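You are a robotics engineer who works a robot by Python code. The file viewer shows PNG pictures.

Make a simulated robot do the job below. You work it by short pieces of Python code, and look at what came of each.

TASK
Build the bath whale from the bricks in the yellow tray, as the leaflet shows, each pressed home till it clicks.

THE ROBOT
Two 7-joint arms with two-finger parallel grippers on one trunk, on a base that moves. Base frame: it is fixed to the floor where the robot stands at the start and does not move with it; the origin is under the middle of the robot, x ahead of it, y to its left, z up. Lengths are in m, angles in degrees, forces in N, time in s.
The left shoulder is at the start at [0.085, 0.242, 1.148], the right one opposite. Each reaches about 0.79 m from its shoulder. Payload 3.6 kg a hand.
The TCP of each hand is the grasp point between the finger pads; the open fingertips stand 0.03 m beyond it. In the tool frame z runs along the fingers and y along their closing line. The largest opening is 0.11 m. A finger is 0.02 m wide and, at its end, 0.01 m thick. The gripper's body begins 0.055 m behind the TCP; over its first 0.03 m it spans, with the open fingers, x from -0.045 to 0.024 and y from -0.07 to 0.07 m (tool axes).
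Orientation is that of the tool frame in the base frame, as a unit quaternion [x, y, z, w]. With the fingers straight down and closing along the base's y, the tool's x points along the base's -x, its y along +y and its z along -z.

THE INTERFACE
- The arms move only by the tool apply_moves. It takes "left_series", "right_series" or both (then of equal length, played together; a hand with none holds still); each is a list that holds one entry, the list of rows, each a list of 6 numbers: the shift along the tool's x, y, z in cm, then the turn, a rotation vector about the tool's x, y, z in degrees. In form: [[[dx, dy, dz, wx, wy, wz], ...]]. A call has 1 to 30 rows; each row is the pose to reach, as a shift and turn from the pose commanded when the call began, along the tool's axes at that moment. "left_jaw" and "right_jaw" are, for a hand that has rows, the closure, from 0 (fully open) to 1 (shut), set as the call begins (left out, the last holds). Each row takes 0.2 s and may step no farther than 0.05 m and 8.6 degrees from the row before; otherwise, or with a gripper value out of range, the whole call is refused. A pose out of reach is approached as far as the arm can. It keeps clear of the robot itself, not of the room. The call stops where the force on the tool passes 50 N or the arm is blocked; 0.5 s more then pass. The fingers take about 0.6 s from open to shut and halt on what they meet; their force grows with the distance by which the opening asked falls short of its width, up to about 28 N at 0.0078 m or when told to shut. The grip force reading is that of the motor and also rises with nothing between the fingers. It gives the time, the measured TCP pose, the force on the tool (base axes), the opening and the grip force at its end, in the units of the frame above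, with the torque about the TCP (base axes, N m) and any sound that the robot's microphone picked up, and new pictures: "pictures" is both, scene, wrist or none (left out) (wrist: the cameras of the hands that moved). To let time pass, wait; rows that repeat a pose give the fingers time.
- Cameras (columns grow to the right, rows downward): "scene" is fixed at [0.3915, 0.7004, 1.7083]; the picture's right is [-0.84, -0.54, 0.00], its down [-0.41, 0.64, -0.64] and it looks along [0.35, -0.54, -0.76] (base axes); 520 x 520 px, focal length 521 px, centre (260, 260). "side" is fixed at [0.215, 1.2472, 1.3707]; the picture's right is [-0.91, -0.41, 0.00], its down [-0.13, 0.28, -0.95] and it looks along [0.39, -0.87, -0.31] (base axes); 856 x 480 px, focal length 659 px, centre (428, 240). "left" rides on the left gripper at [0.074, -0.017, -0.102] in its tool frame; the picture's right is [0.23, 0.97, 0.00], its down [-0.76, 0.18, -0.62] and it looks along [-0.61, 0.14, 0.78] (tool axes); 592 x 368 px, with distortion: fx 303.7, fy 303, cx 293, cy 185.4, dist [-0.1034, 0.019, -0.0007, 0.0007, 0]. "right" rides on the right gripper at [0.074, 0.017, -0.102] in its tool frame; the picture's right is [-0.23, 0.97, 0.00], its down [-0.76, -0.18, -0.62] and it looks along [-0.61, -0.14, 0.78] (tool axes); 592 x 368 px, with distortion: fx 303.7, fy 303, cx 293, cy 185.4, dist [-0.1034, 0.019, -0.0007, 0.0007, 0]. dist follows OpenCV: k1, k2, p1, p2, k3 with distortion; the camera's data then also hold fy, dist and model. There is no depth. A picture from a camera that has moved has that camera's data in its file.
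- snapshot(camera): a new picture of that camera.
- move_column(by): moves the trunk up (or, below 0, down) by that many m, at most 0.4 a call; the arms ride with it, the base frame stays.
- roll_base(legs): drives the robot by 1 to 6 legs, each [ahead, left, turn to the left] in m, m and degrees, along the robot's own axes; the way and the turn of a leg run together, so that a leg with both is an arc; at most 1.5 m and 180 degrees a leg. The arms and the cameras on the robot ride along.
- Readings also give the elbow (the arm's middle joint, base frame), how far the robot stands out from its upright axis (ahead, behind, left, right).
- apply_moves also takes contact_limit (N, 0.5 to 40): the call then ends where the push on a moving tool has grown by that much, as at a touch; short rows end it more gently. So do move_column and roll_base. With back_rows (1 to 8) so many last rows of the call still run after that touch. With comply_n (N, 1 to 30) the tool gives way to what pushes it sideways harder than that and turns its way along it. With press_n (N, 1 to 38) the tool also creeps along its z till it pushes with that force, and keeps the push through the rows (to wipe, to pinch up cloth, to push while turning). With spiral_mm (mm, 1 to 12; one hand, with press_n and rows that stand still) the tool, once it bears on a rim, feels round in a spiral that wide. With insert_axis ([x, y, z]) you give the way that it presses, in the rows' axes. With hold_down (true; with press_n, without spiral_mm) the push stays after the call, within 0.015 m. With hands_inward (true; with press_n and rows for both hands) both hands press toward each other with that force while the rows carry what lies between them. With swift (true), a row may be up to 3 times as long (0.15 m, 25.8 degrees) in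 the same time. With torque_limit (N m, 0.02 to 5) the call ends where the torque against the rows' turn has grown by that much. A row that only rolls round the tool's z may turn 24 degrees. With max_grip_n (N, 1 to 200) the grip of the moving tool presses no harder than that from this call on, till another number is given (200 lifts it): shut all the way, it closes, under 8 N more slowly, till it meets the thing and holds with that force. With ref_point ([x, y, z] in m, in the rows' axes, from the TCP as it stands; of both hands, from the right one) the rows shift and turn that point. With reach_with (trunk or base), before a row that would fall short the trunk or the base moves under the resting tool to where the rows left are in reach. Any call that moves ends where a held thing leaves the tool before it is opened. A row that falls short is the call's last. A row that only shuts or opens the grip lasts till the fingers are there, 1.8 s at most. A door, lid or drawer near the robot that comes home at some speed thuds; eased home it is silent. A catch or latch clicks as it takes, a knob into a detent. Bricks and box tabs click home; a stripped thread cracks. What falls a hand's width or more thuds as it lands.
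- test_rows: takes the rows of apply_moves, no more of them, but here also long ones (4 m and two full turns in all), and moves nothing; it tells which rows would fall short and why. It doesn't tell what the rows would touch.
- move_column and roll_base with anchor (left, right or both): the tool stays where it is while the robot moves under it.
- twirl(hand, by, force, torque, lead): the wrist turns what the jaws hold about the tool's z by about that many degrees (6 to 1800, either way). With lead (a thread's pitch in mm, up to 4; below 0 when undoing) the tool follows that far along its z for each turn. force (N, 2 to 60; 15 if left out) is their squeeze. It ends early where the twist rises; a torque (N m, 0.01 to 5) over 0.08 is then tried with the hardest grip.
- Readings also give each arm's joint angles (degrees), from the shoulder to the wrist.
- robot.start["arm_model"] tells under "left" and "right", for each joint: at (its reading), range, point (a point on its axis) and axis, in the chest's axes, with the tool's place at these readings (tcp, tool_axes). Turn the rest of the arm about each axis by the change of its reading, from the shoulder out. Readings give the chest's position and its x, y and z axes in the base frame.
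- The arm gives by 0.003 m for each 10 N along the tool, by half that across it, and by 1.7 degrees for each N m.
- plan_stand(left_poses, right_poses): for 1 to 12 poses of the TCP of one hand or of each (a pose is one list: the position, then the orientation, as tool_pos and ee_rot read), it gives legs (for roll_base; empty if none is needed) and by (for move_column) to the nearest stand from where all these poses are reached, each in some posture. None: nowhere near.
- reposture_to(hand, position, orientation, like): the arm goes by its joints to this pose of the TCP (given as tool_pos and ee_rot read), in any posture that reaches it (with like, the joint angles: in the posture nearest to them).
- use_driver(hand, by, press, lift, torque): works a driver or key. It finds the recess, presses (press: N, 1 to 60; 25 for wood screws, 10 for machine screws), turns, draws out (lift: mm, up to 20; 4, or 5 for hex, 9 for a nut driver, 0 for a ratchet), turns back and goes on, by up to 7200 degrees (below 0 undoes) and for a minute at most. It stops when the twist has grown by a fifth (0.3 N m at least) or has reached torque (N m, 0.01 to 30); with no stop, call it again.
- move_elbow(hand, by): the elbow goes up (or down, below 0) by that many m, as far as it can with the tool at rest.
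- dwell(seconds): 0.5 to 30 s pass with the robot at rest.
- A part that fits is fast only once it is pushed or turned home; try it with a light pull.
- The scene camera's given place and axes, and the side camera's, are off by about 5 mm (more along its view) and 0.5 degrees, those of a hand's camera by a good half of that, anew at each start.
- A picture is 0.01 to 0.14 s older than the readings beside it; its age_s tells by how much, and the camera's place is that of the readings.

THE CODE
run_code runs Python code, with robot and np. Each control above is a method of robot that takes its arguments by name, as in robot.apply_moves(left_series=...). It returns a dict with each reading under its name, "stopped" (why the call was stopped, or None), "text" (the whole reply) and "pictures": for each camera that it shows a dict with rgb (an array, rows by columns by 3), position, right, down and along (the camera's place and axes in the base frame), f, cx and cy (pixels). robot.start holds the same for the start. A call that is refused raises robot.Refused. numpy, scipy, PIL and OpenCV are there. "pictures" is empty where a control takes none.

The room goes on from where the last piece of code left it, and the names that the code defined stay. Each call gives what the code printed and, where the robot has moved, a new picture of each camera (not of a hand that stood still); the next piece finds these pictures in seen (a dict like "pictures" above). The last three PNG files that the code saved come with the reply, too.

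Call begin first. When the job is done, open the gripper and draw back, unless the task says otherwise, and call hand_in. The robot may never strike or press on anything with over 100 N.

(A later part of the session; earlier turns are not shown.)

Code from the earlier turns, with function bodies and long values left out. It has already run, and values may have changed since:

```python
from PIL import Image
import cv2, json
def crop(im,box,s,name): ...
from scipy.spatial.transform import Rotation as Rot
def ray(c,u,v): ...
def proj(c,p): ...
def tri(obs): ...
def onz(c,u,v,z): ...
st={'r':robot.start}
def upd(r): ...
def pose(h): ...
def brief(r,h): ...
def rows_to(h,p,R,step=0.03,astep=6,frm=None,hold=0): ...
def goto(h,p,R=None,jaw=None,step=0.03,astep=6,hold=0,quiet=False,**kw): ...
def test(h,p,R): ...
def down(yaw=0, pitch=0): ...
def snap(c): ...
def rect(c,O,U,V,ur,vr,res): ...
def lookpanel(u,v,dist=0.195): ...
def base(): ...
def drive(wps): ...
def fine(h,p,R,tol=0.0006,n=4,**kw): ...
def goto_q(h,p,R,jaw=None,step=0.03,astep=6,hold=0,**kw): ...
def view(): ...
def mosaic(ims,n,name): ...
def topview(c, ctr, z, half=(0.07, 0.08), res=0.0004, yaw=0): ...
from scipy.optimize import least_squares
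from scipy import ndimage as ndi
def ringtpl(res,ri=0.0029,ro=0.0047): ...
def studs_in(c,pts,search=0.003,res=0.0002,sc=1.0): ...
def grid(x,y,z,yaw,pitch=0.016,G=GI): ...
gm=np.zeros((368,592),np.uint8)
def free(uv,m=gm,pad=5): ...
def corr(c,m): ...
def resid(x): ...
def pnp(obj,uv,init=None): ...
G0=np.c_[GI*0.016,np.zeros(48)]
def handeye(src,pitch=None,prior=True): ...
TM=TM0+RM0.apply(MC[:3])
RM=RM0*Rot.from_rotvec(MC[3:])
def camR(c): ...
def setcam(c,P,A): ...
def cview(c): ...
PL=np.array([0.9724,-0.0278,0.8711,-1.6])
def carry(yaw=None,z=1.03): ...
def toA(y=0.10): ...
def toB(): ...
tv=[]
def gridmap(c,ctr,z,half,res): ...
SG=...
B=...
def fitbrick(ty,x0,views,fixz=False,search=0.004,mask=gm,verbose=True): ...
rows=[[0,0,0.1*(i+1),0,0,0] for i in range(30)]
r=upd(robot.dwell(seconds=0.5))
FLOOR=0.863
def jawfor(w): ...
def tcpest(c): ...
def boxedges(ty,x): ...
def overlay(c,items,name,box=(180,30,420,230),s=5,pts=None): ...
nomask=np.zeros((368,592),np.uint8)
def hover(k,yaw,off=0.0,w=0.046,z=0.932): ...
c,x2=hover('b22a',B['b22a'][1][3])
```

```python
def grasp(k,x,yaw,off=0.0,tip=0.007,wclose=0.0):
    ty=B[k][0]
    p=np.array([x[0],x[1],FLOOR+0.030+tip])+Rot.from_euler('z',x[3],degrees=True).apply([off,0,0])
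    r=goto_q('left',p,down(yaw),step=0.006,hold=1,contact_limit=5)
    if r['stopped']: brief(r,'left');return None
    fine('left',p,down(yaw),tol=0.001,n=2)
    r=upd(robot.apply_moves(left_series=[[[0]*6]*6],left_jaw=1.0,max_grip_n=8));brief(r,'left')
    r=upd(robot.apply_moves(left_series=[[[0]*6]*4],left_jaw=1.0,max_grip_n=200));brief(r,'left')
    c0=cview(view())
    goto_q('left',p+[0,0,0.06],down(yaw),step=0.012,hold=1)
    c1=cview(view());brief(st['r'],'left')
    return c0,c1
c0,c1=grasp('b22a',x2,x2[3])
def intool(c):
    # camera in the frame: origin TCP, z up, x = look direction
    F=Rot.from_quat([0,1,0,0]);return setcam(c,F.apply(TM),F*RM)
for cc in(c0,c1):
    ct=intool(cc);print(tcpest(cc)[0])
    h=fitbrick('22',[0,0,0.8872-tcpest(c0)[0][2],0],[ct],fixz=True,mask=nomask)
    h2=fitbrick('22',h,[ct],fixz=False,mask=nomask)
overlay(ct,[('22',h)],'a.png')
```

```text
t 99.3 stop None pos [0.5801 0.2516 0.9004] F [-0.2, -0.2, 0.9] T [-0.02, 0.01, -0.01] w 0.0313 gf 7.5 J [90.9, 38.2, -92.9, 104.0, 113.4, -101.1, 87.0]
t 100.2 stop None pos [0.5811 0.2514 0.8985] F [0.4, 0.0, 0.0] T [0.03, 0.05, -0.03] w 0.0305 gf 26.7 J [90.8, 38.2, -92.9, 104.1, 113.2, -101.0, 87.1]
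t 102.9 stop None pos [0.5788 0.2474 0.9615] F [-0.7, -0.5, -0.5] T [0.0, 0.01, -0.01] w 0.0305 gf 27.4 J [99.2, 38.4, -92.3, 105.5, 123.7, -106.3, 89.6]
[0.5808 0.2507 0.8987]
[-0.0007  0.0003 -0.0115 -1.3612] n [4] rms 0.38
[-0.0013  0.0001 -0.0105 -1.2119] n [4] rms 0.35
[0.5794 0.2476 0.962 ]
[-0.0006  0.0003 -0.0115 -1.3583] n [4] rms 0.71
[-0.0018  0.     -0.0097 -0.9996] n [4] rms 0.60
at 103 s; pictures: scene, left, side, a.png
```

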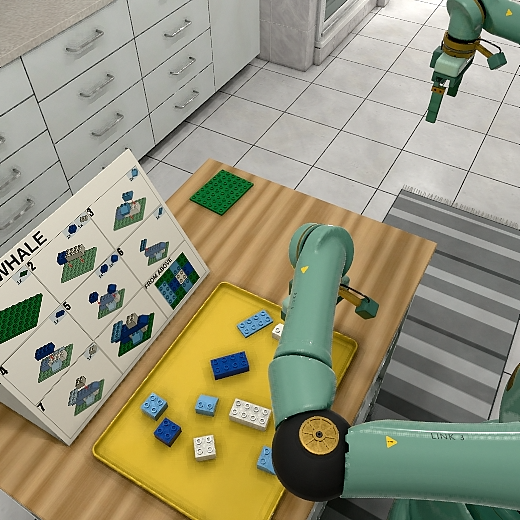

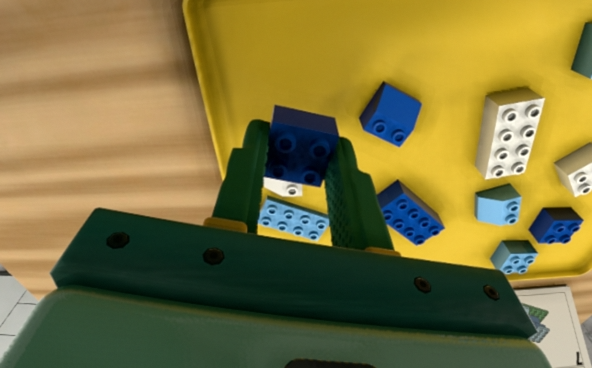

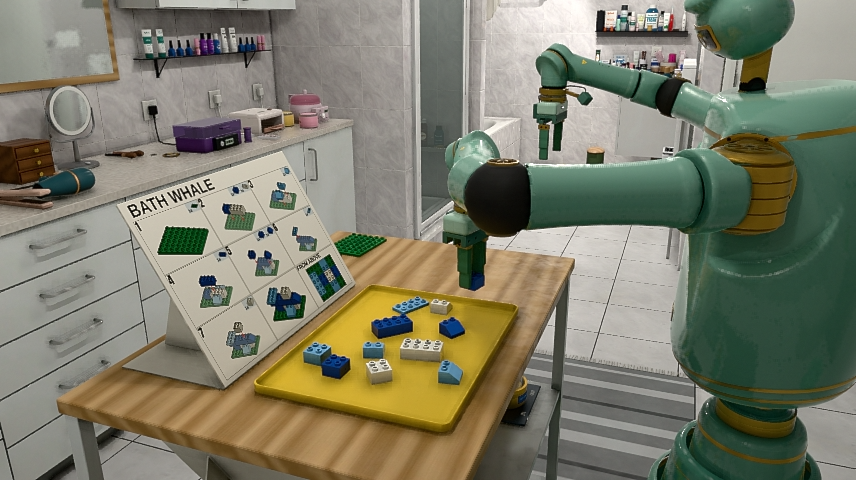

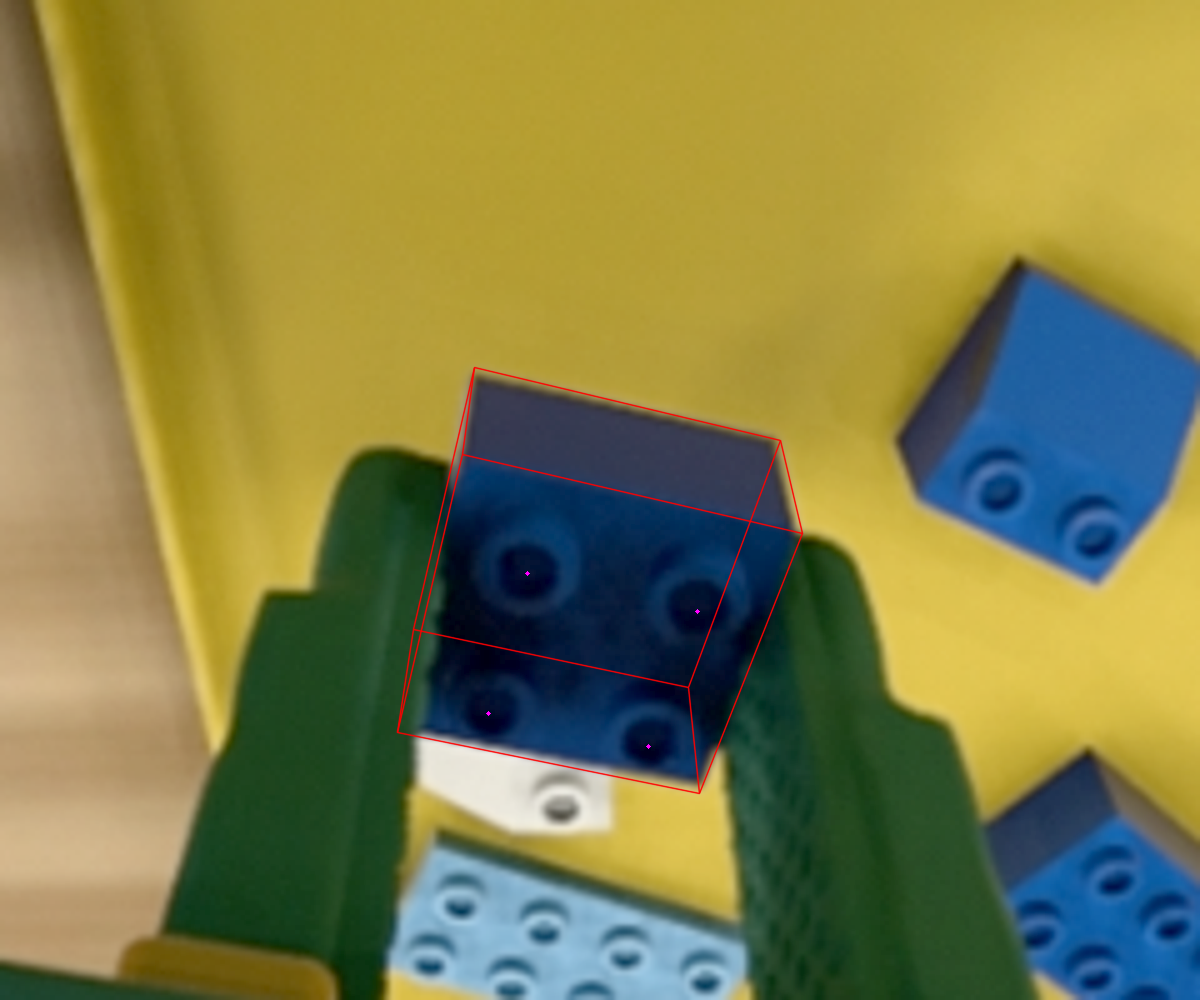

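```python
def studs_fine(c,pts,r0=0.0029,iters=3,rng=0.0011):
    img=c['rgb'].astype(np.float32);ch=np.log(img.sum(2)+12)
    co=ndi.spline_filter(ch,3)
    an=np.linspace(0,2*np.pi,32,endpoint=False);rs=np.arange(r0-rng,r0+rng,0.00008);out=[]
    for p in pts:
        p=np.array(p,float);good=True
        for it in range(iters):
            q=p+np.stack([np.outer(np.cos(an),rs),np.outer(np.sin(an),rs),np.zeros((32,len(rs)))],-1).reshape(-1,3)
            m=proj(c,q)
            if m[:,0].min()<1 or m[:,0].max()>591 or m[:,1].min()<1 or m[:,1].max()>367: good=False;break
            v=ndi.map_coordinates(co,[m[:,1]-0.5,m[:,0]-0.5],order=3,prefilter=False).reshape(32,-1)
            g=ndi.gaussian_filter1d(v,2,axis=1,order=1,mode='nearest');g=np.maximum(g,0)
            k=g.argmax(1);w=g.max(1)
            W=np.maximum(g-0.6*w[:,None],0)+1e-12;rr=(W*rs).sum(1)/W.sum(1)
            w=np.minimum(w/(np.median(w)+1e-9),1.0)*((k>1)&(k<len(rs)-2))
            if (w>0.3).sum()<16: good=False;break
            A=np.c_[np.cos(an),np.sin(an),np.ones(32)];ww=w.copy()
            for _ in range(5):
                s=np.linalg.lstsq(A*ww[:,None],rr*ww,rcond=None)[0];e=A@s-rr;ww=w/np.sqrt(1+(e/0.00012)**2)
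            p[:2]+=s[:2]
        if good: out.append(np.r_[proj(c,p)[0],s[2],np.sqrt(np.average(e**2,weights=w))])
        else: out.append([np.nan]*4)
    return np.array(out)
for cc in(c0,c1):
    ct=intool(cc);o=studs_fine(ct,grid(*h,G=SG['22']));print(o*[1,1,1000,1000])
    s=least_squares(lambda x:(proj(ct,grid(*x,G=SG['22']))-o[:,:2]).ravel(),h,x_scale=[1e-3,1e-3,1e-3,1]);print(s.x*[1000,1000,1000,1],np.sqrt(np.mean(s.fun**2)))
o=studs_fine(c,grid(*x2,G=SG['22']));print(o*[1,1,1000,1000])
s=least_squares(lambda x:(proj(c,grid(*x,G=SG['22']))-o[:,:2]).ravel(),x2,x_scale=[1e-3,1e-3,1e-3,1]);print(s.x*[1000,1000,1000,1],np.sqrt(np.mean(s.fun**2)))
carry(-45);toB()
goto_q('left',np.array([PL[0],PL[1]+0.032,0.99]),down(-90+PL[3]),hold=1)
goto_q('left',np.array([PL[0],PL[1]+0.032,0.93]),down(-90+PL[3]),step=0.015,hold=1)
cp=cview(view());brief(st['r'],'left')
overlay(cp,[],'a.png',box=(150,0,450,230),s=4,pts=grid(*PL))
```

```text
[[285.4954 144.4859   2.8141   0.1742]
 [319.578  151.439    2.8216   0.0924]
 [278.3075 172.3927   2.6355   0.1131]
 [310.0664 178.1568   2.6361   0.1281]]
[ -0.2572   0.4965 -12.6806  -0.4254] 0.14041681640622034
[[285.3869 144.4879   2.8052   0.1278]
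 [319.5399 151.4349   2.8251   0.1134]
 [278.3991 172.453    2.6438   0.3265]
 [310.0576 178.2385   2.6633   0.2037]]
[ -0.2757   0.4836 -12.6205  -0.3079] 0.13223581563381273
[[288.2731 113.5742   2.7291   0.072 ]
 [316.8213 119.7189   2.7373   0.0582]
 [281.9284 138.5701   2.7128   0.0641]
 [309.1679 144.2027   2.6375   0.0402]]
[580.1823 249.8054 887.5573 -12.6233] 0.06384245054849402
base [ 0.1146 -0.5288  0.2   ] stopped None
base [ 0.5527 -0.5178  0.3   ] stopped None
t 119.4 stop None pos [0.9685 0.0041 0.9281] F [-0.6, -0.4, -0.3] T [0.02, -0.01, 0.01] w 0.0305 gf 27.3 J [83.7, 86.1, -80.8, 98.2, 118.5, -99.9, -48.9]
at 119 s; pictures: scene, right, left, side, a.png
```

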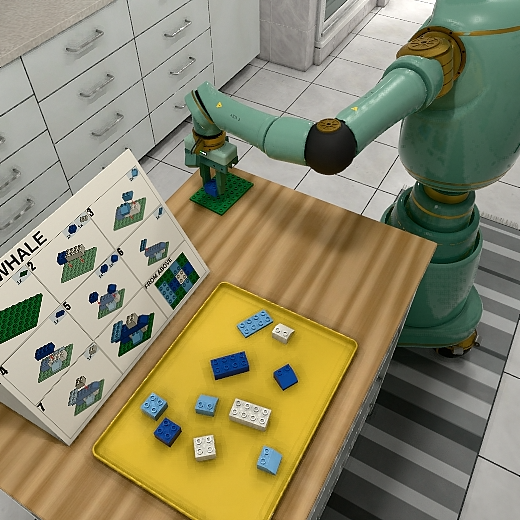

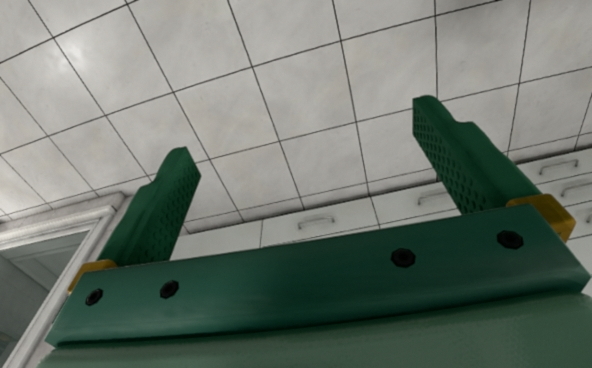

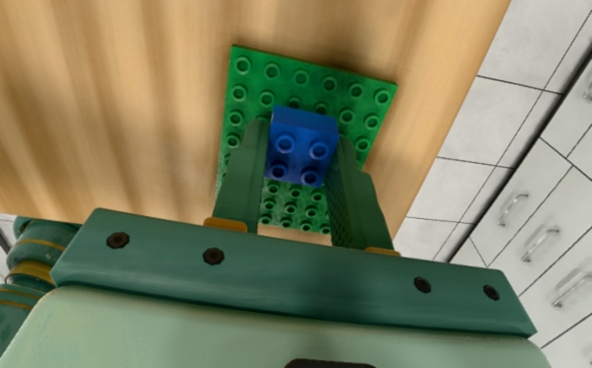

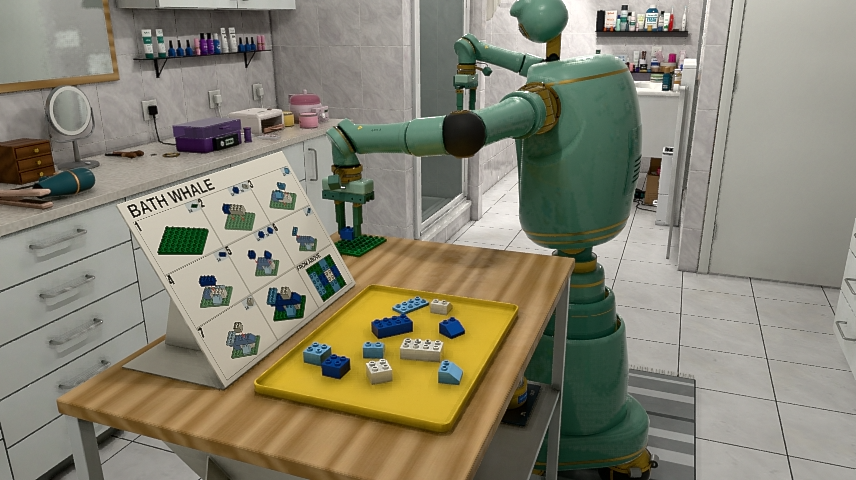

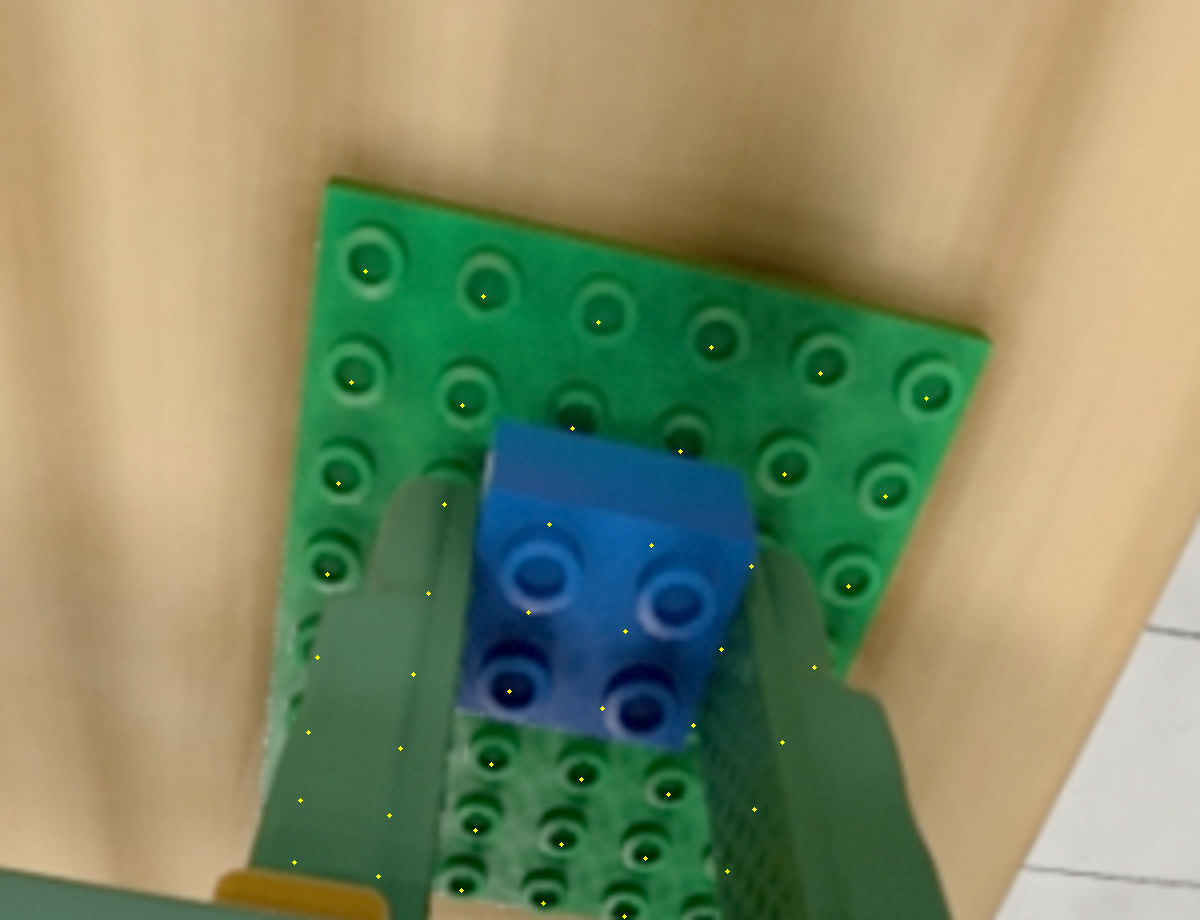

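```python
HB=0.0192;HS=0.0045;HP=0.0064
placed=[]   # (type,[x,y,z(stud top),yaw]) in the plate frame: origin plate centre at its stud tops
F0=Rot.from_quat([0,1,0,0])
def hitbox(o,P,ctr,R,half):
    o=R.inv().apply(o-ctr);d=R.inv().apply(P-ctr)-o
    with np.errstate(divide='ignore',invalid='ignore'):
        t1=(-half-o)/d;t2=(half-o)/d
    tn=np.minimum(t1,t2).max(1);tf=np.maximum(t1,t2).min(1)
    return (tn<tf)&(tn<1)&(tf>0)
def brickbox(ty,x,grow=0.0005):
    H=HP if ty=='pl' else HB;L=0.032 if ty in('24','pl') else 0.016
    return np.array(x[:3])-[0,0,HS+H/2],Rot.from_euler('z',x[3],degrees=True),np.array([L+grow,0.016+grow,H/2+grow])
def allstuds():
    return np.vstack([G0]+[grid(*x,G=SG[ty]) for ty,x in placed])
def visible(ct,t,R,w,held):
    S_=allstuds();vis=np.ones(len(S_),bool);o=ct['position'];op=R.inv().apply(o-t)
    for a in np.arange(8)*np.pi/4:
        Q=S_+0.0037*np.array([np.cos(a),np.sin(a),0]);P=t+R.apply(Q)
        for ty,x in placed: vis&=~hitbox(op,Q,*brickbox(ty,x))
        if held: vis&=~hitbox(o,P,*brickbox(*held))
        for s in(-1,1):
            vis&=~hitbox(o,P,np.array([0,s*(w/2+0.005),-0.02]),Rot.identity(),np.array([0.0105,0.0058,0.011]))
            vis&=~hitbox(o,P,np.array([0,s*(w/2+0.0075),0.025]),Rot.identity(),np.array([0.0115,0.008,0.038]))
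        uv=proj(ct,P);vis&=(uv[:,1]<205+(uv[:,0]-95)*0.14)&(uv[:,1]>2)&(uv[:,0]>2)&(uv[:,0]<590)
    return S_,vis
def fitheld(c,ty,h0,zsig=0.0004,verbose=True):
    ct=intool(c);h=np.array(h0,float)
    for it in range(2):
        o=studs_fine(ct,grid(*h,G=SG[ty]));ok=np.isfinite(o[:,0])&(o[:,3]<0.00035)
        f=lambda x:np.r_[(proj(ct,grid(*x,G=SG[ty]))-o[:,:2])[ok].ravel()/0.12,(x[2]-h0[2])/zsig,(x[3]-h0[3])/0.5]
        s=least_squares(f,h,x_scale=[1e-3,1e-3,1e-3,1],loss='soft_l1');h=s.x
    if verbose:print('held',h*[1000,1000,1000,1],'n',ok.sum(),'rms %.2f'%(0.12*np.sqrt(np.mean(s.fun[:-2]**2))))
    return h
def fitplate(c,held=None,PL0=None,search=0.004):
    PL0=PL if PL0 is None else PL0
    ct=intool(c);tp,Rt=tcpest(c);W2T=F0*Rt.inv()
    t0=W2T.apply(PL0[:3]-tp);R0=W2T*Rot.from_euler('z',PL0[3],degrees=True)
    x=np.r_[t0,0,0,0]
    for it in range(3):
        R=R0*Rot.from_rotvec(x[3:]);S_,vis=visible(ct,x[:3],R,c['w'],held);S_=S_[vis]
        cp_=setcam(ct,R.inv().apply(ct['position']-x[:3]),R.inv()*camR(ct))
        if it==0:
            o=studs_in(cp_,S_,search);ok=np.isfinite(o[:,0])&(o[:,2]>0.05);sg=0.4
        else:
            o=studs_fine(cp_,S_);ok=np.isfinite(o[:,0])&(o[:,3]<0.00025)&(abs(o[:,2]-0.00275)<0.0004);sg=0.15
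        f=lambda x:np.r_[(proj(ct,x[:3]+(R0*Rot.from_rotvec(x[3:])).apply(S_[ok]))-o[ok,:2]).ravel()/sg,x[3:5]/0.003,x[5]/0.05,(x[2]-t0[2])/0.0012]
        s=least_squares(f,x,x_scale=[1e-3]*3+[1e-2]*3,loss='cauchy',f_scale=1.5 if it else 3);x=s.x
    R=R0*Rot.from_rotvec(x[3:]);Rw=W2T.inv()*R
    PLw=np.r_[tp+W2T.inv().apply(x[:3]),Rw.as_euler('ZYX',degrees=True)[0]]
    res=s.fun[:-4].reshape(-1,2)*sg
    print('plate world',PLw*[1000,1000,1000,1],'n',ok.sum(),'of',len(ok),'med res %.2f'%np.median(np.hypot(*res.T)),'tilt',np.degrees(x[3:5]).round(2))
    return dict(t=x[:3],R=R,PLw=PLw,S=S_[ok],res=res,ct=ct,cp=setcam(ct,R.inv().apply(ct['position']-x[:3]),R.inv()*camR(ct)))
def wrap(a,per=360): return (a+per/2)%per-per/2
def measure(ty,h0,tgt,name='a.png',refit=True,zsig=0.0004):
    """returns pose of the held brick in the plate frame minus the target"""
    c=cview(view());h=fitheld(c,ty,h0,zsig) if refit else np.array(h0)
    f=fitplate(c,(ty,h))
    hp=f['R'].inv().apply(h[:3]-f['t']);Rh=f['R'].inv()*Rot.from_euler('z',h[3],degrees=True)
    e=Rh.as_euler('ZYX',degrees=True);dyaw=wrap(e[0]-tgt[3],360 if ty=='sl' else 180 if ty!='22' else 90)
    bot=f['R'].inv().apply(h[:3]-[0,0,(HP if ty=='pl' else HB)+HS]-f['t'])
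    d=np.r_[bot[:2]-tgt[:2],hp[2]-tgt[2]]
    tl=(f['R'].inv().apply([0,0,1]))
    print('OFFSET mm (plate frame)',(d*1000).round(2),'dyaw %.2f'%dyaw,'lean',np.degrees(tl[:2]).round(2),'F',st['r']['left_ft_force'])
    if name:
        im=overlay(f['cp'],[(ty,np.r_[hp,e[0]])],name,box=(170,10,430,230),s=4,pts=f['S'])
    return dict(d=d,dyaw=dyaw,h=h,f=f,c=c,Rh=Rh,tl=tl)
h=np.array([-0.00027,0.00049,-0.01265,-0.3])
tgt=np.array([0,0.032,HB,90])
m=measure('22',h,tgt)
```

```text
held [ -0.438    0.4029 -12.3052   0.0192] n 4 rms 0.09
plate world [972.6639 -26.8594 870.8699  -1.7281] n 18 of 20 med res 0.08 tilt [-0.04  0.05]
OFFSET mm (plate frame) [-3.97 -0.03 25.97] dyaw 0.10 lean [-0.26 -0.17] F [0.1, -0.1, 0.6]
at 120 s; pictures: scene, side, a.png
```

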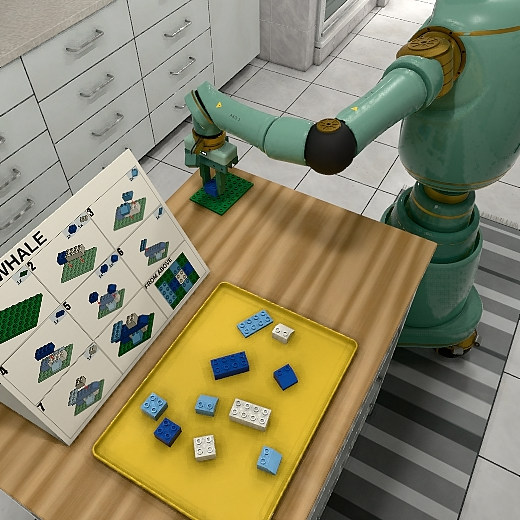

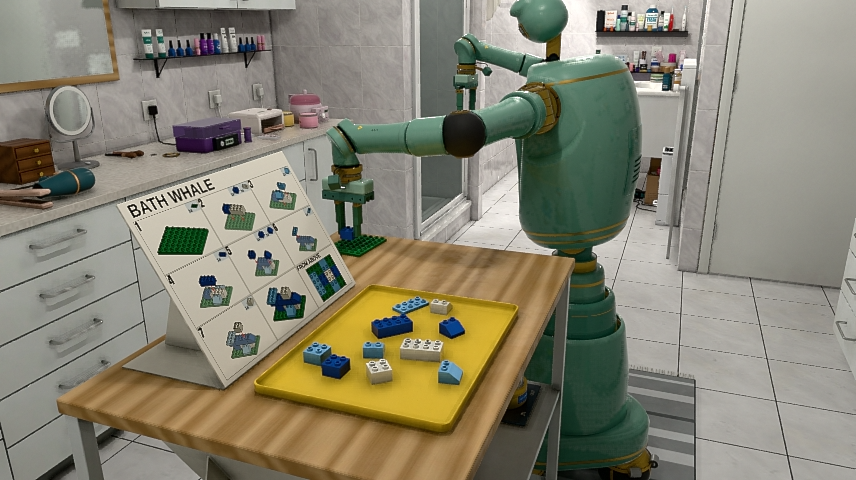

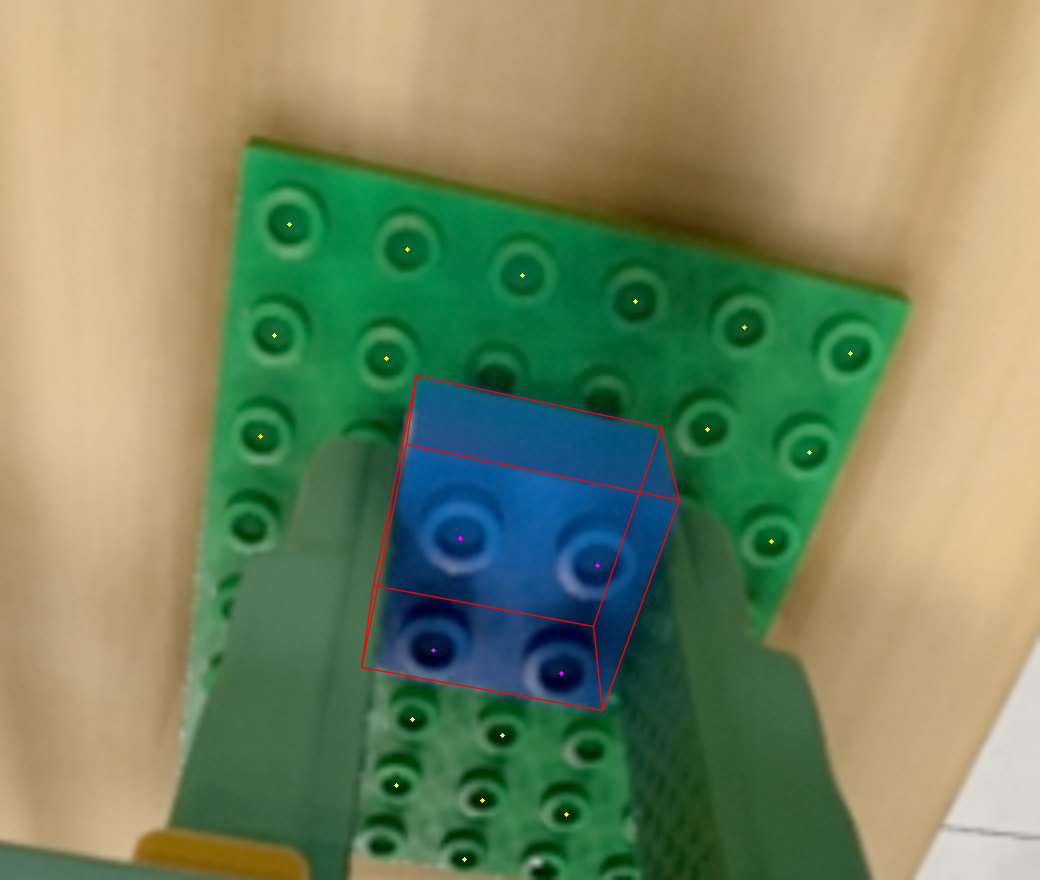

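```python
def nudge(m,goal,lean=True,gain=1.0,step=0.004,**kw):
    """move so that the offset becomes goal (m, plate frame)"""
    Rp=m['f']['R']
    d=F0.inv().apply(Rp.apply((np.array(goal)-m['d'])*gain))
    wv=np.array([0,0,-m['dyaw']])
    if lean: wv=wv+np.degrees(np.cross(m['tl'],[0,0,1]))
    w=F0.inv().apply(Rp.apply(wv))
    ref=F0.inv().apply(m['h'][:3]-[0,0,0.02])
    d=d-np.cross(np.radians(w),ref)
    n=int(max(1,np.ceil(np.linalg.norm(d)/step)))
    rows=[[float(v) for v in np.r_[d*100,w]*(i+1)/n] for i in range(n)]
    r=upd(robot.apply_moves(left_series=[rows+[rows[-1]]],**kw))
    if r['stopped']:print('STOPPED',r['stopped'],r['left_ft_force'])
    return r
h=m['h']
nudge(m,[0,0,0.012]);m=measure('22',h,tgt)
nudge(m,[0,0,0.007]);m=measure('22',h,tgt)
nudge(m,[0,0,0.0065]);m=measure('22',h,tgt)
```

```text
held [ -0.5144   0.3761 -12.1977   0.0619] n 4 rms 0.08
plate world [972.0564 -27.4639 871.0263  -1.6258] n 15 of 15 med res 0.10 tilt [0.04 0.05]
OFFSET mm (plate frame) [-0.69  0.06 10.39] dyaw 0.11 lean [0.21 0.11] F [0.7, -0.2, -0.2]
held [ -0.5516   0.3799 -12.1437   0.0739] n 4 rms 0.08
plate world [972.5675 -27.5648 870.1692  -1.6921] n 12 of 12 med res 0.10 tilt [0.  0.1]
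OFFSET mm (plate frame) [0.33 0.94 7.65] dyaw 0.15 lean [-0.25 -0.11] F [0.0, -0.4, 0.3]
held [ -0.5387   0.3666 -12.1568   0.033 ] n 4 rms 0.07
plate world [972.8167 -27.3621 869.8353  -1.6681] n 14 of 14 med res 0.08 tilt [0.05 0.07]
OFFSET mm (plate frame) [ 0.5  -0.46  7.16] dyaw -0.39 lean [0.22 0.16] F [0.1, 0.0, -1.0]
at 124 s; pictures: scene, left, side, a.png
```

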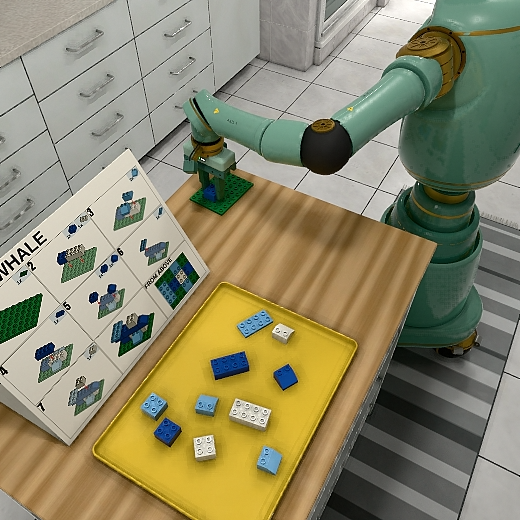

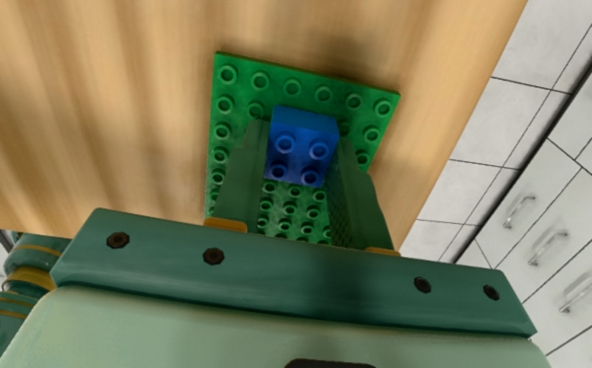

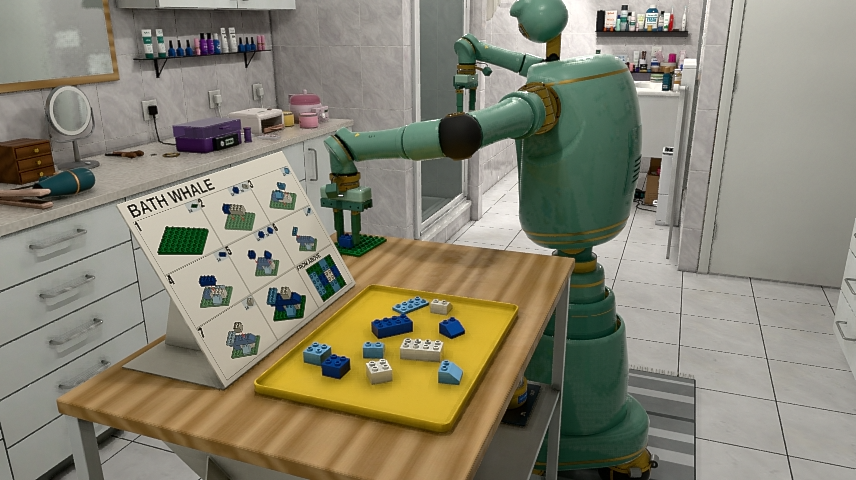

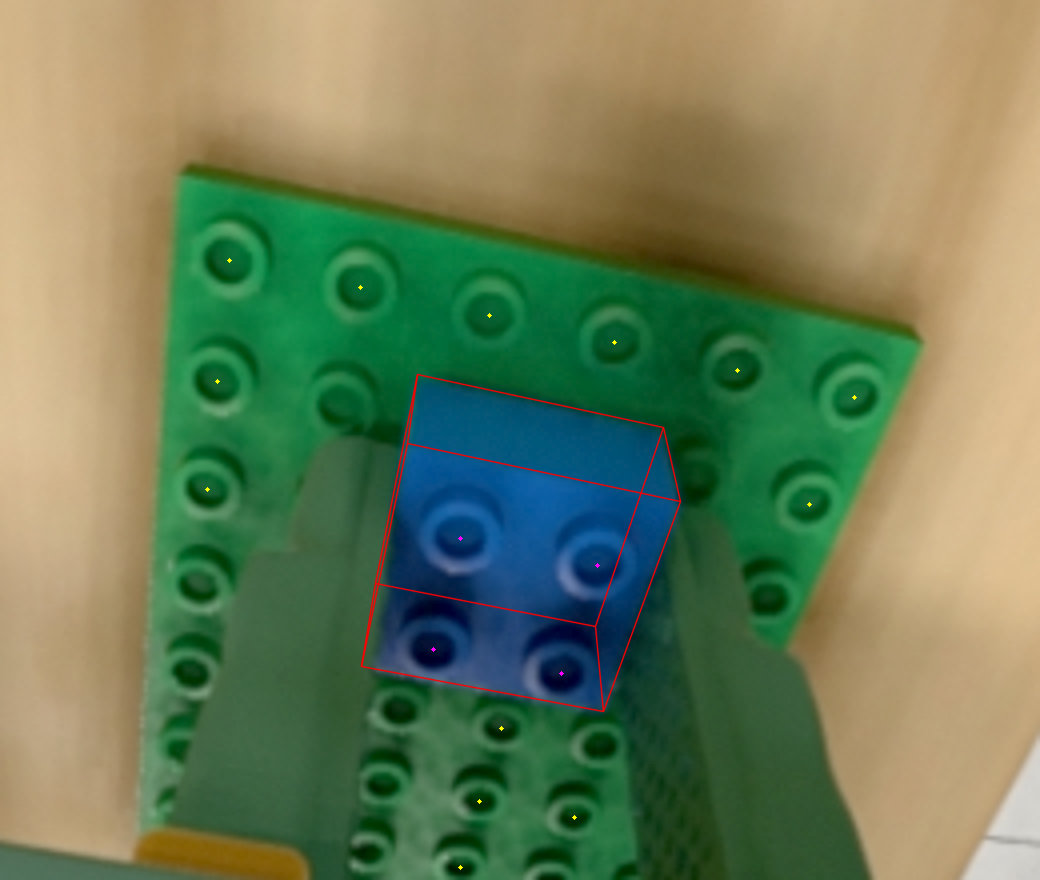

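```python
def trim(m,goal,gain=0.6,**kw):
    g=np.array(goal,float);mm=dict(m);mm['dyaw']=m['dyaw']*gain
    g[:2]=m['d'][:2]+(g[:2]-m['d'][:2])*gain
    return nudge(mm,g,lean=False,step=0.002,**kw)
def extra(r):
    L=[l for l in r['text'].split('\n') if not any(l.startswith(k) for k in('time_s','left_','right_','trunk','robot x','stands','chest','left joints','right joints'))]
    if L:print('   >>',' | '.join(L))
h=m['h']
for z in (0.006,0.005,0.004,0.003):
    r=trim(m,[0,0,z]);extra(r);m=measure('22',h,tgt)
    if st['r']['left_ft_force'][2]>3:break
```

```text
held [ -0.5658   0.3663 -12.1027   0.018 ] n 4 rms 0.07
plate world [972.9837 -28.0572 870.6387  -1.6566] n 13 of 13 med res 0.08 tilt [-0.04  0.05]
OFFSET mm (plate frame) [ 0.07 -0.13  6.13] dyaw 0.08 lean [0.21 0.14] F [0.2, 0.0, -0.1]
held [ -0.5959   0.3528 -12.0708   0.0159] n 4 rms 0.06
plate world [971.9721 -27.1793 870.2752  -1.6528] n 12 of 12 med res 0.07 tilt [0.02 0.03]
OFFSET mm (plate frame) [ 0.53 -0.09  4.63] dyaw 0.08 lean [0.26 0.14] F [-0.2, 0.1, 0.0]
held [ -0.5713   0.3712 -12.1104   0.0014] n 4 rms 0.08
plate world [972.6192 -27.3469 870.7725  -1.6459] n 13 of 13 med res 0.09 tilt [0.02 0.  ]
OFFSET mm (plate frame) [-0.51  0.32  4.25] dyaw 0.07 lean [0.25 0.14] F [0.5, -0.6, 0.8]
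held [ -0.5761   0.3631 -12.1083  -0.0087] n 4 rms 0.06
plate world [972.6076 -27.0429 870.8623  -1.5963] n 13 of 13 med res 0.08 tilt [0.05 0.01]
OFFSET mm (plate frame) [ 0.02 -0.01  3.7 ] dyaw 0.00 lean [0.24 0.17] F [0.5, 0.4, -0.6]
at 128 s; pictures: scene, left, side, a.png
```

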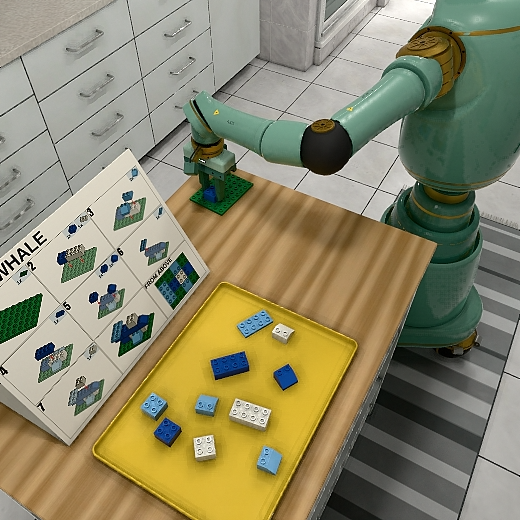

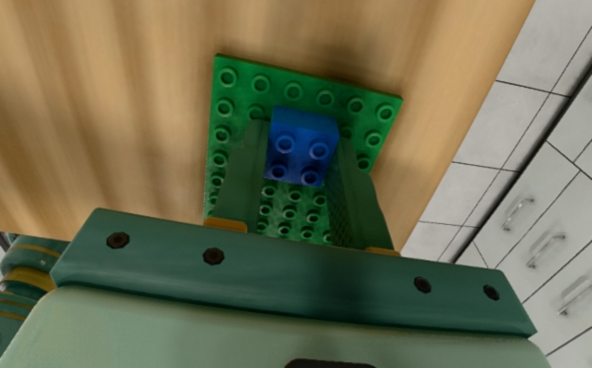

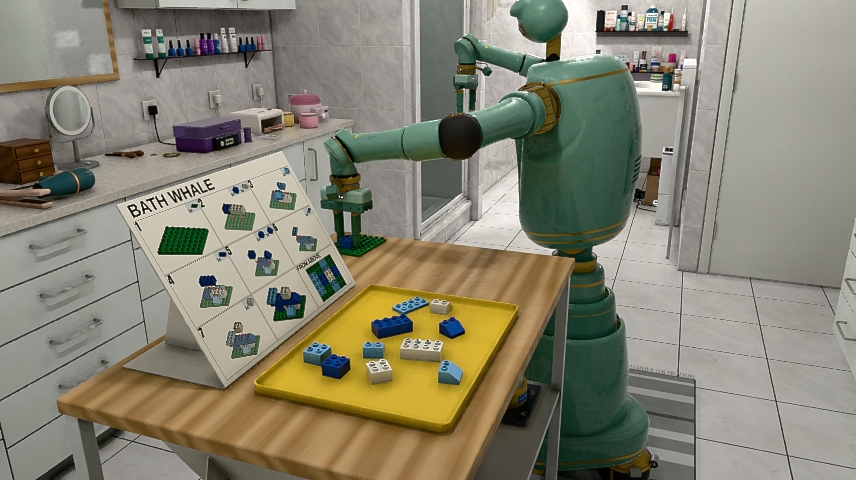

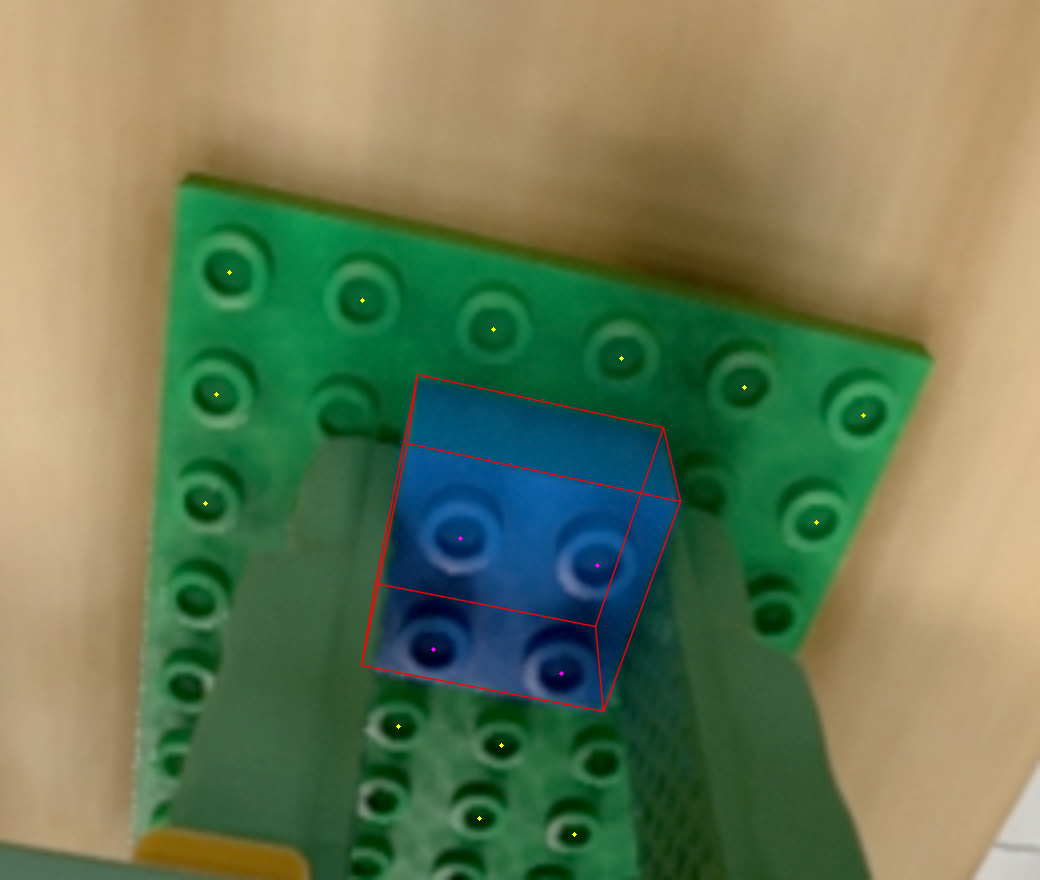

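```python
def press(n,rows=8,**kw):
    r=upd(robot.apply_moves(left_series=[[[0]*6]*rows],press_n=n,**kw));print('press',n,'F',r['left_ft_force'],'T',r['left_ft_torque'],'z',r['left_tool_pos'][2],'stop',r['stopped']);extra(r);return r
r=press(4);m=measure('22',h,tgt)
r=press(12);m=measure('22',h,tgt)
```

```text
press 4 F [-0.6, -1.0, 3.9] T [-0.03, -0.01, 0.0] z 0.9057 stop None
held [ -0.5672   0.3601 -12.1155  -0.0238] n 4 rms 0.05
plate world [973.2311 -27.4929 870.6108  -1.6737] n 13 of 13 med res 0.06 tilt [0.03 0.01]
OFFSET mm (plate frame) [ 0.03 -0.    3.3 ] dyaw -0.00 lean [0.28 0.19] F [-0.1, -0.4, 3.6]
press 12 F [0.0, 0.5, 9.4] T [0.05, -0.01, 0.03] z 0.9035 stop None
held [ -0.5715   0.3718 -12.1037   0.0093] n 4 rms 0.07
plate world [973.0908 -27.0674 870.7926  -1.6096] n 13 of 13 med res 0.09 tilt [0.01 0.03]
OFFSET mm (plate frame) [ 0.02 -0.03  0.86] dyaw -0.28 lean [-0.12 -0.22] F [0.5, 1.0, 9.4]
at 133 s; pictures: scene, side, a.png
```

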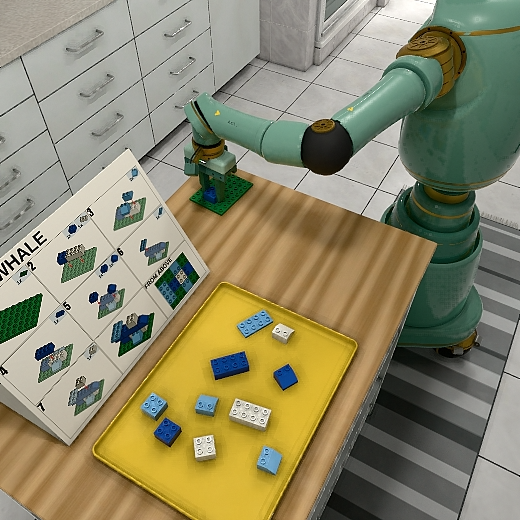

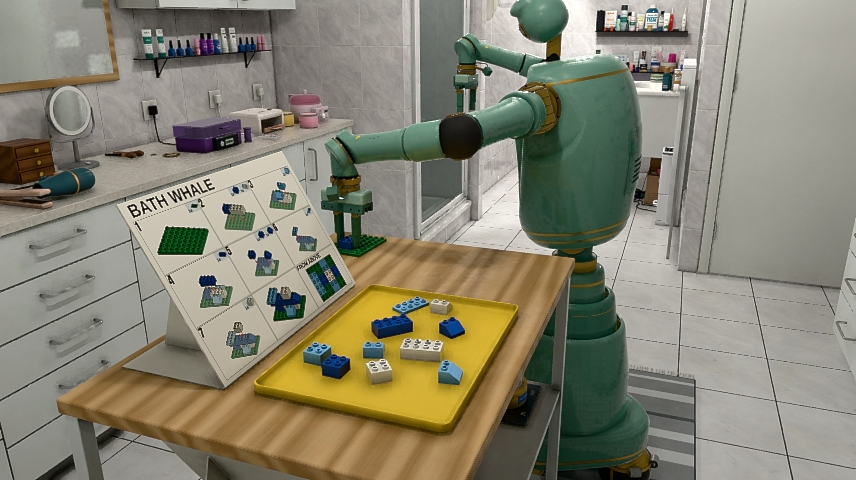

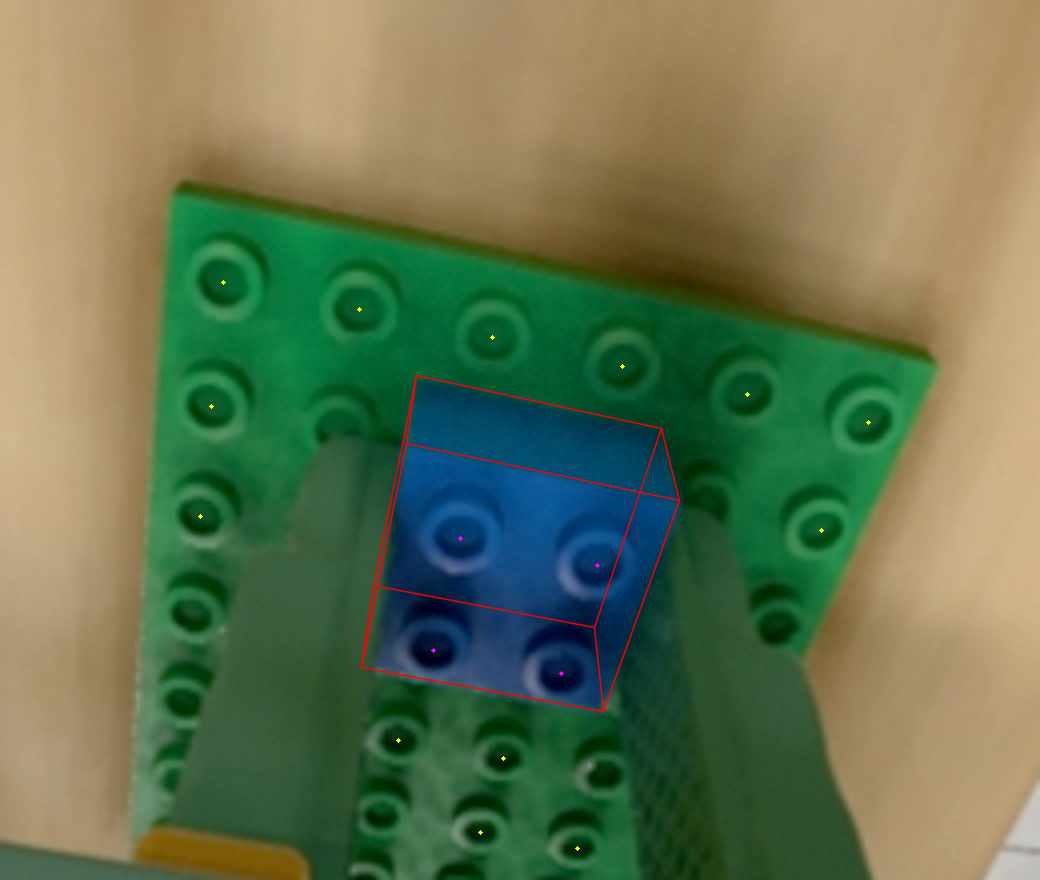

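```python
r=press(20);m=measure('22',h,tgt);print(r.keys())
```

```text
press 20 F [-0.3, 2.9, 18.4] T [0.04, 0.09, 0.05] z 0.9013 stop None
   >> heard: click
held [ -0.5651   0.3657 -12.1149  -0.0072] n 4 rms 0.07
plate world [972.5143 -27.4474 869.7831  -1.6082] n 13 of 13 med res 0.09 tilt [-0.01  0.04]
OFFSET mm (plate frame) [ 0.03 -0.02  0.03] dyaw -0.29 lean [-0.13 -0.24] F [-0.7, 2.4, 19.5]
dict_keys(['stopped', 'text', 'time_s', 'left_tool_pos', 'left_ee_rot', 'left_ft_force', 'left_mean force', 'left_ft_torque', 'left_grip_width', 'left_grip_force', 'left_joint angles', 'left_elbow', 'right_tool_pos', 'right_ee_rot', 'right_ft_force', 'right_mean force', 'right_ft_torque', 'right_grip_width', 'right_grip_force', 'right_joint angles', 'right_elbow', "left joints allow a turn about the tool's z of", 'trunk travel left (down, up)', 'robot x, y, heading', 'stands out', 'chest position', 'chest axes', 'heard', 'pictures'])
at 135 s; pictures: scene, side, a.png
```

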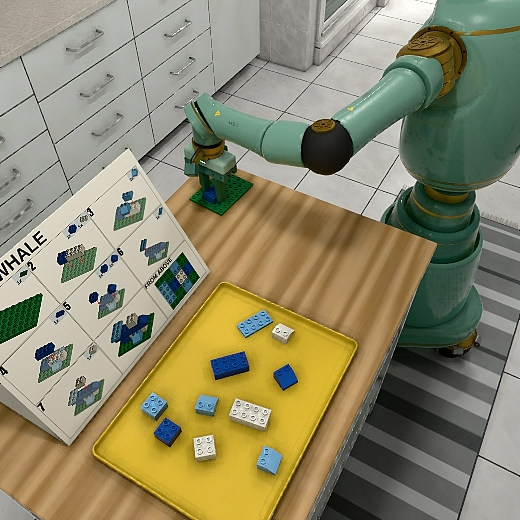

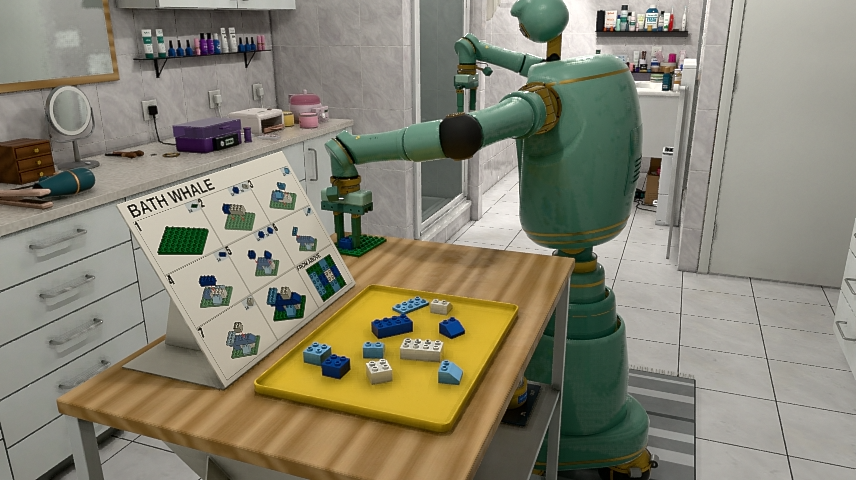

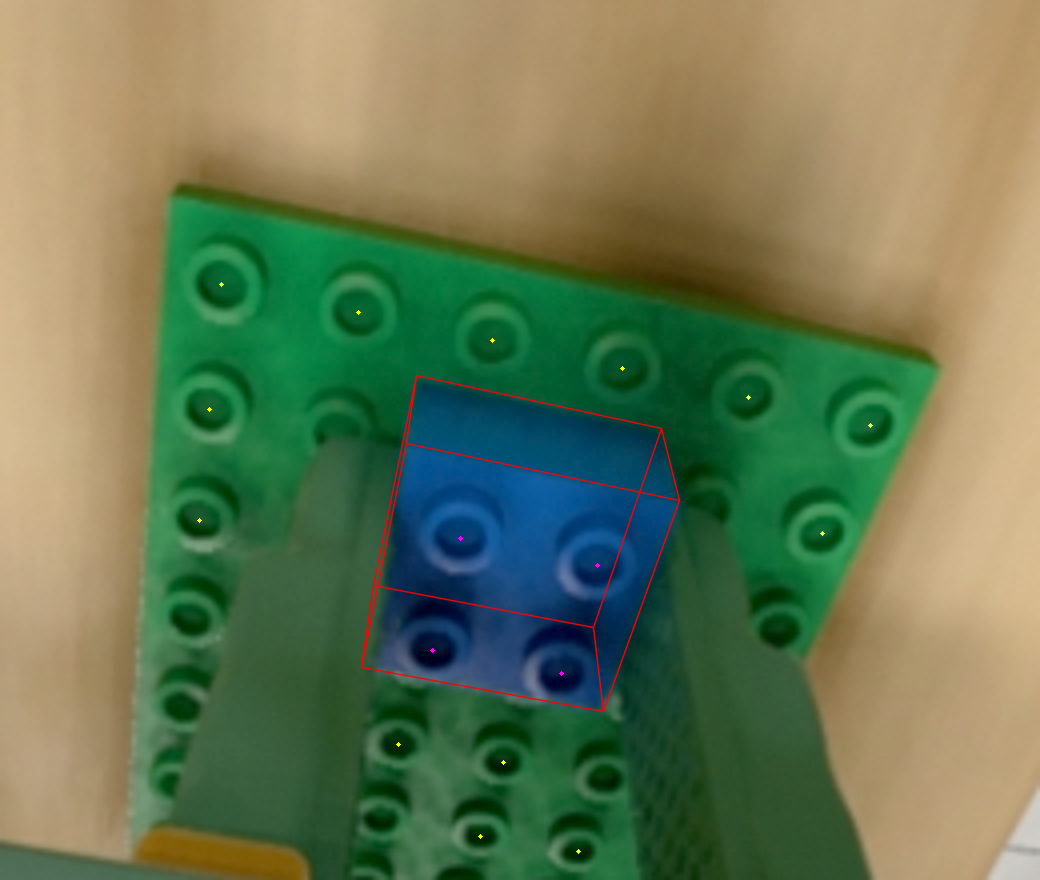

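```python
def release(w=0.044,up=0.05):
    press(2,rows=5)
    r=upd(robot.apply_moves(left_series=[[[0]*6]*5],left_jaw=jawfor(w)));print('open',r['left_grip_width'],r['left_ft_force']);extra(r)
    n=int(up/0.005)
    r=upd(robot.apply_moves(left_series=[[[0,0,-0.5*(i+1),0,0,0] for i in range(n)]],contact_limit=8));extra(r)
    if r['stopped']:print('STOPPED',r['stopped'])
def check(name='b.png'):
    global PL
    c=cview(view());f=fitplate(c);PL=np.r_[f['PLw'][:2],0.8706,f['PLw'][3]]
    hi=f['S'][:,2]>0.001
    print('res of brick studs',np.hypot(*f['res'][hi].T).round(2))
    overlay(f['cp'],[],name,box=(170,0,430,220),s=4,pts=f['S']);return f
release();placed.append(('22',tgt.copy()));f=check()
goto_q('left',pose('left')[0]*[1,1,0]+[0,0,1.03],pose('left')[1]);carry(-45);toA()
c,x2=hover('w24',B['w24'][1][3])
```

```text
press 2 F [-0.2, 0.4, 0.4] T [0.05, -0.06, -0.02] z 0.9014 stop None
open 0.0445 [1.4, -0.5, 0.8]
plate world [971.8258 -27.0981 870.1077  -1.8097] n 33 of 33 med res 0.11 tilt [0.16 0.14]
res of brick studs [0.12 0.11 0.18 0.1 ]
base [ 0.0763 -0.5289 -0.8   ] stopped None
base [ 0.1126  0.0997 -0.4   ] stopped None
[ 0.6035  0.4062  0.8874 13.222 ] n [8] rms 0.11
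tcp [0.6045 0.406  0.931 ] brick in tool [0.0011 0.0005 0.0436] J [91.2, 54.1, -87.5, 95.5, 118.4, -105.1, 88.2] w 0.0456
at 157 s; pictures: scene, right, left, side, b.png, a.png
```

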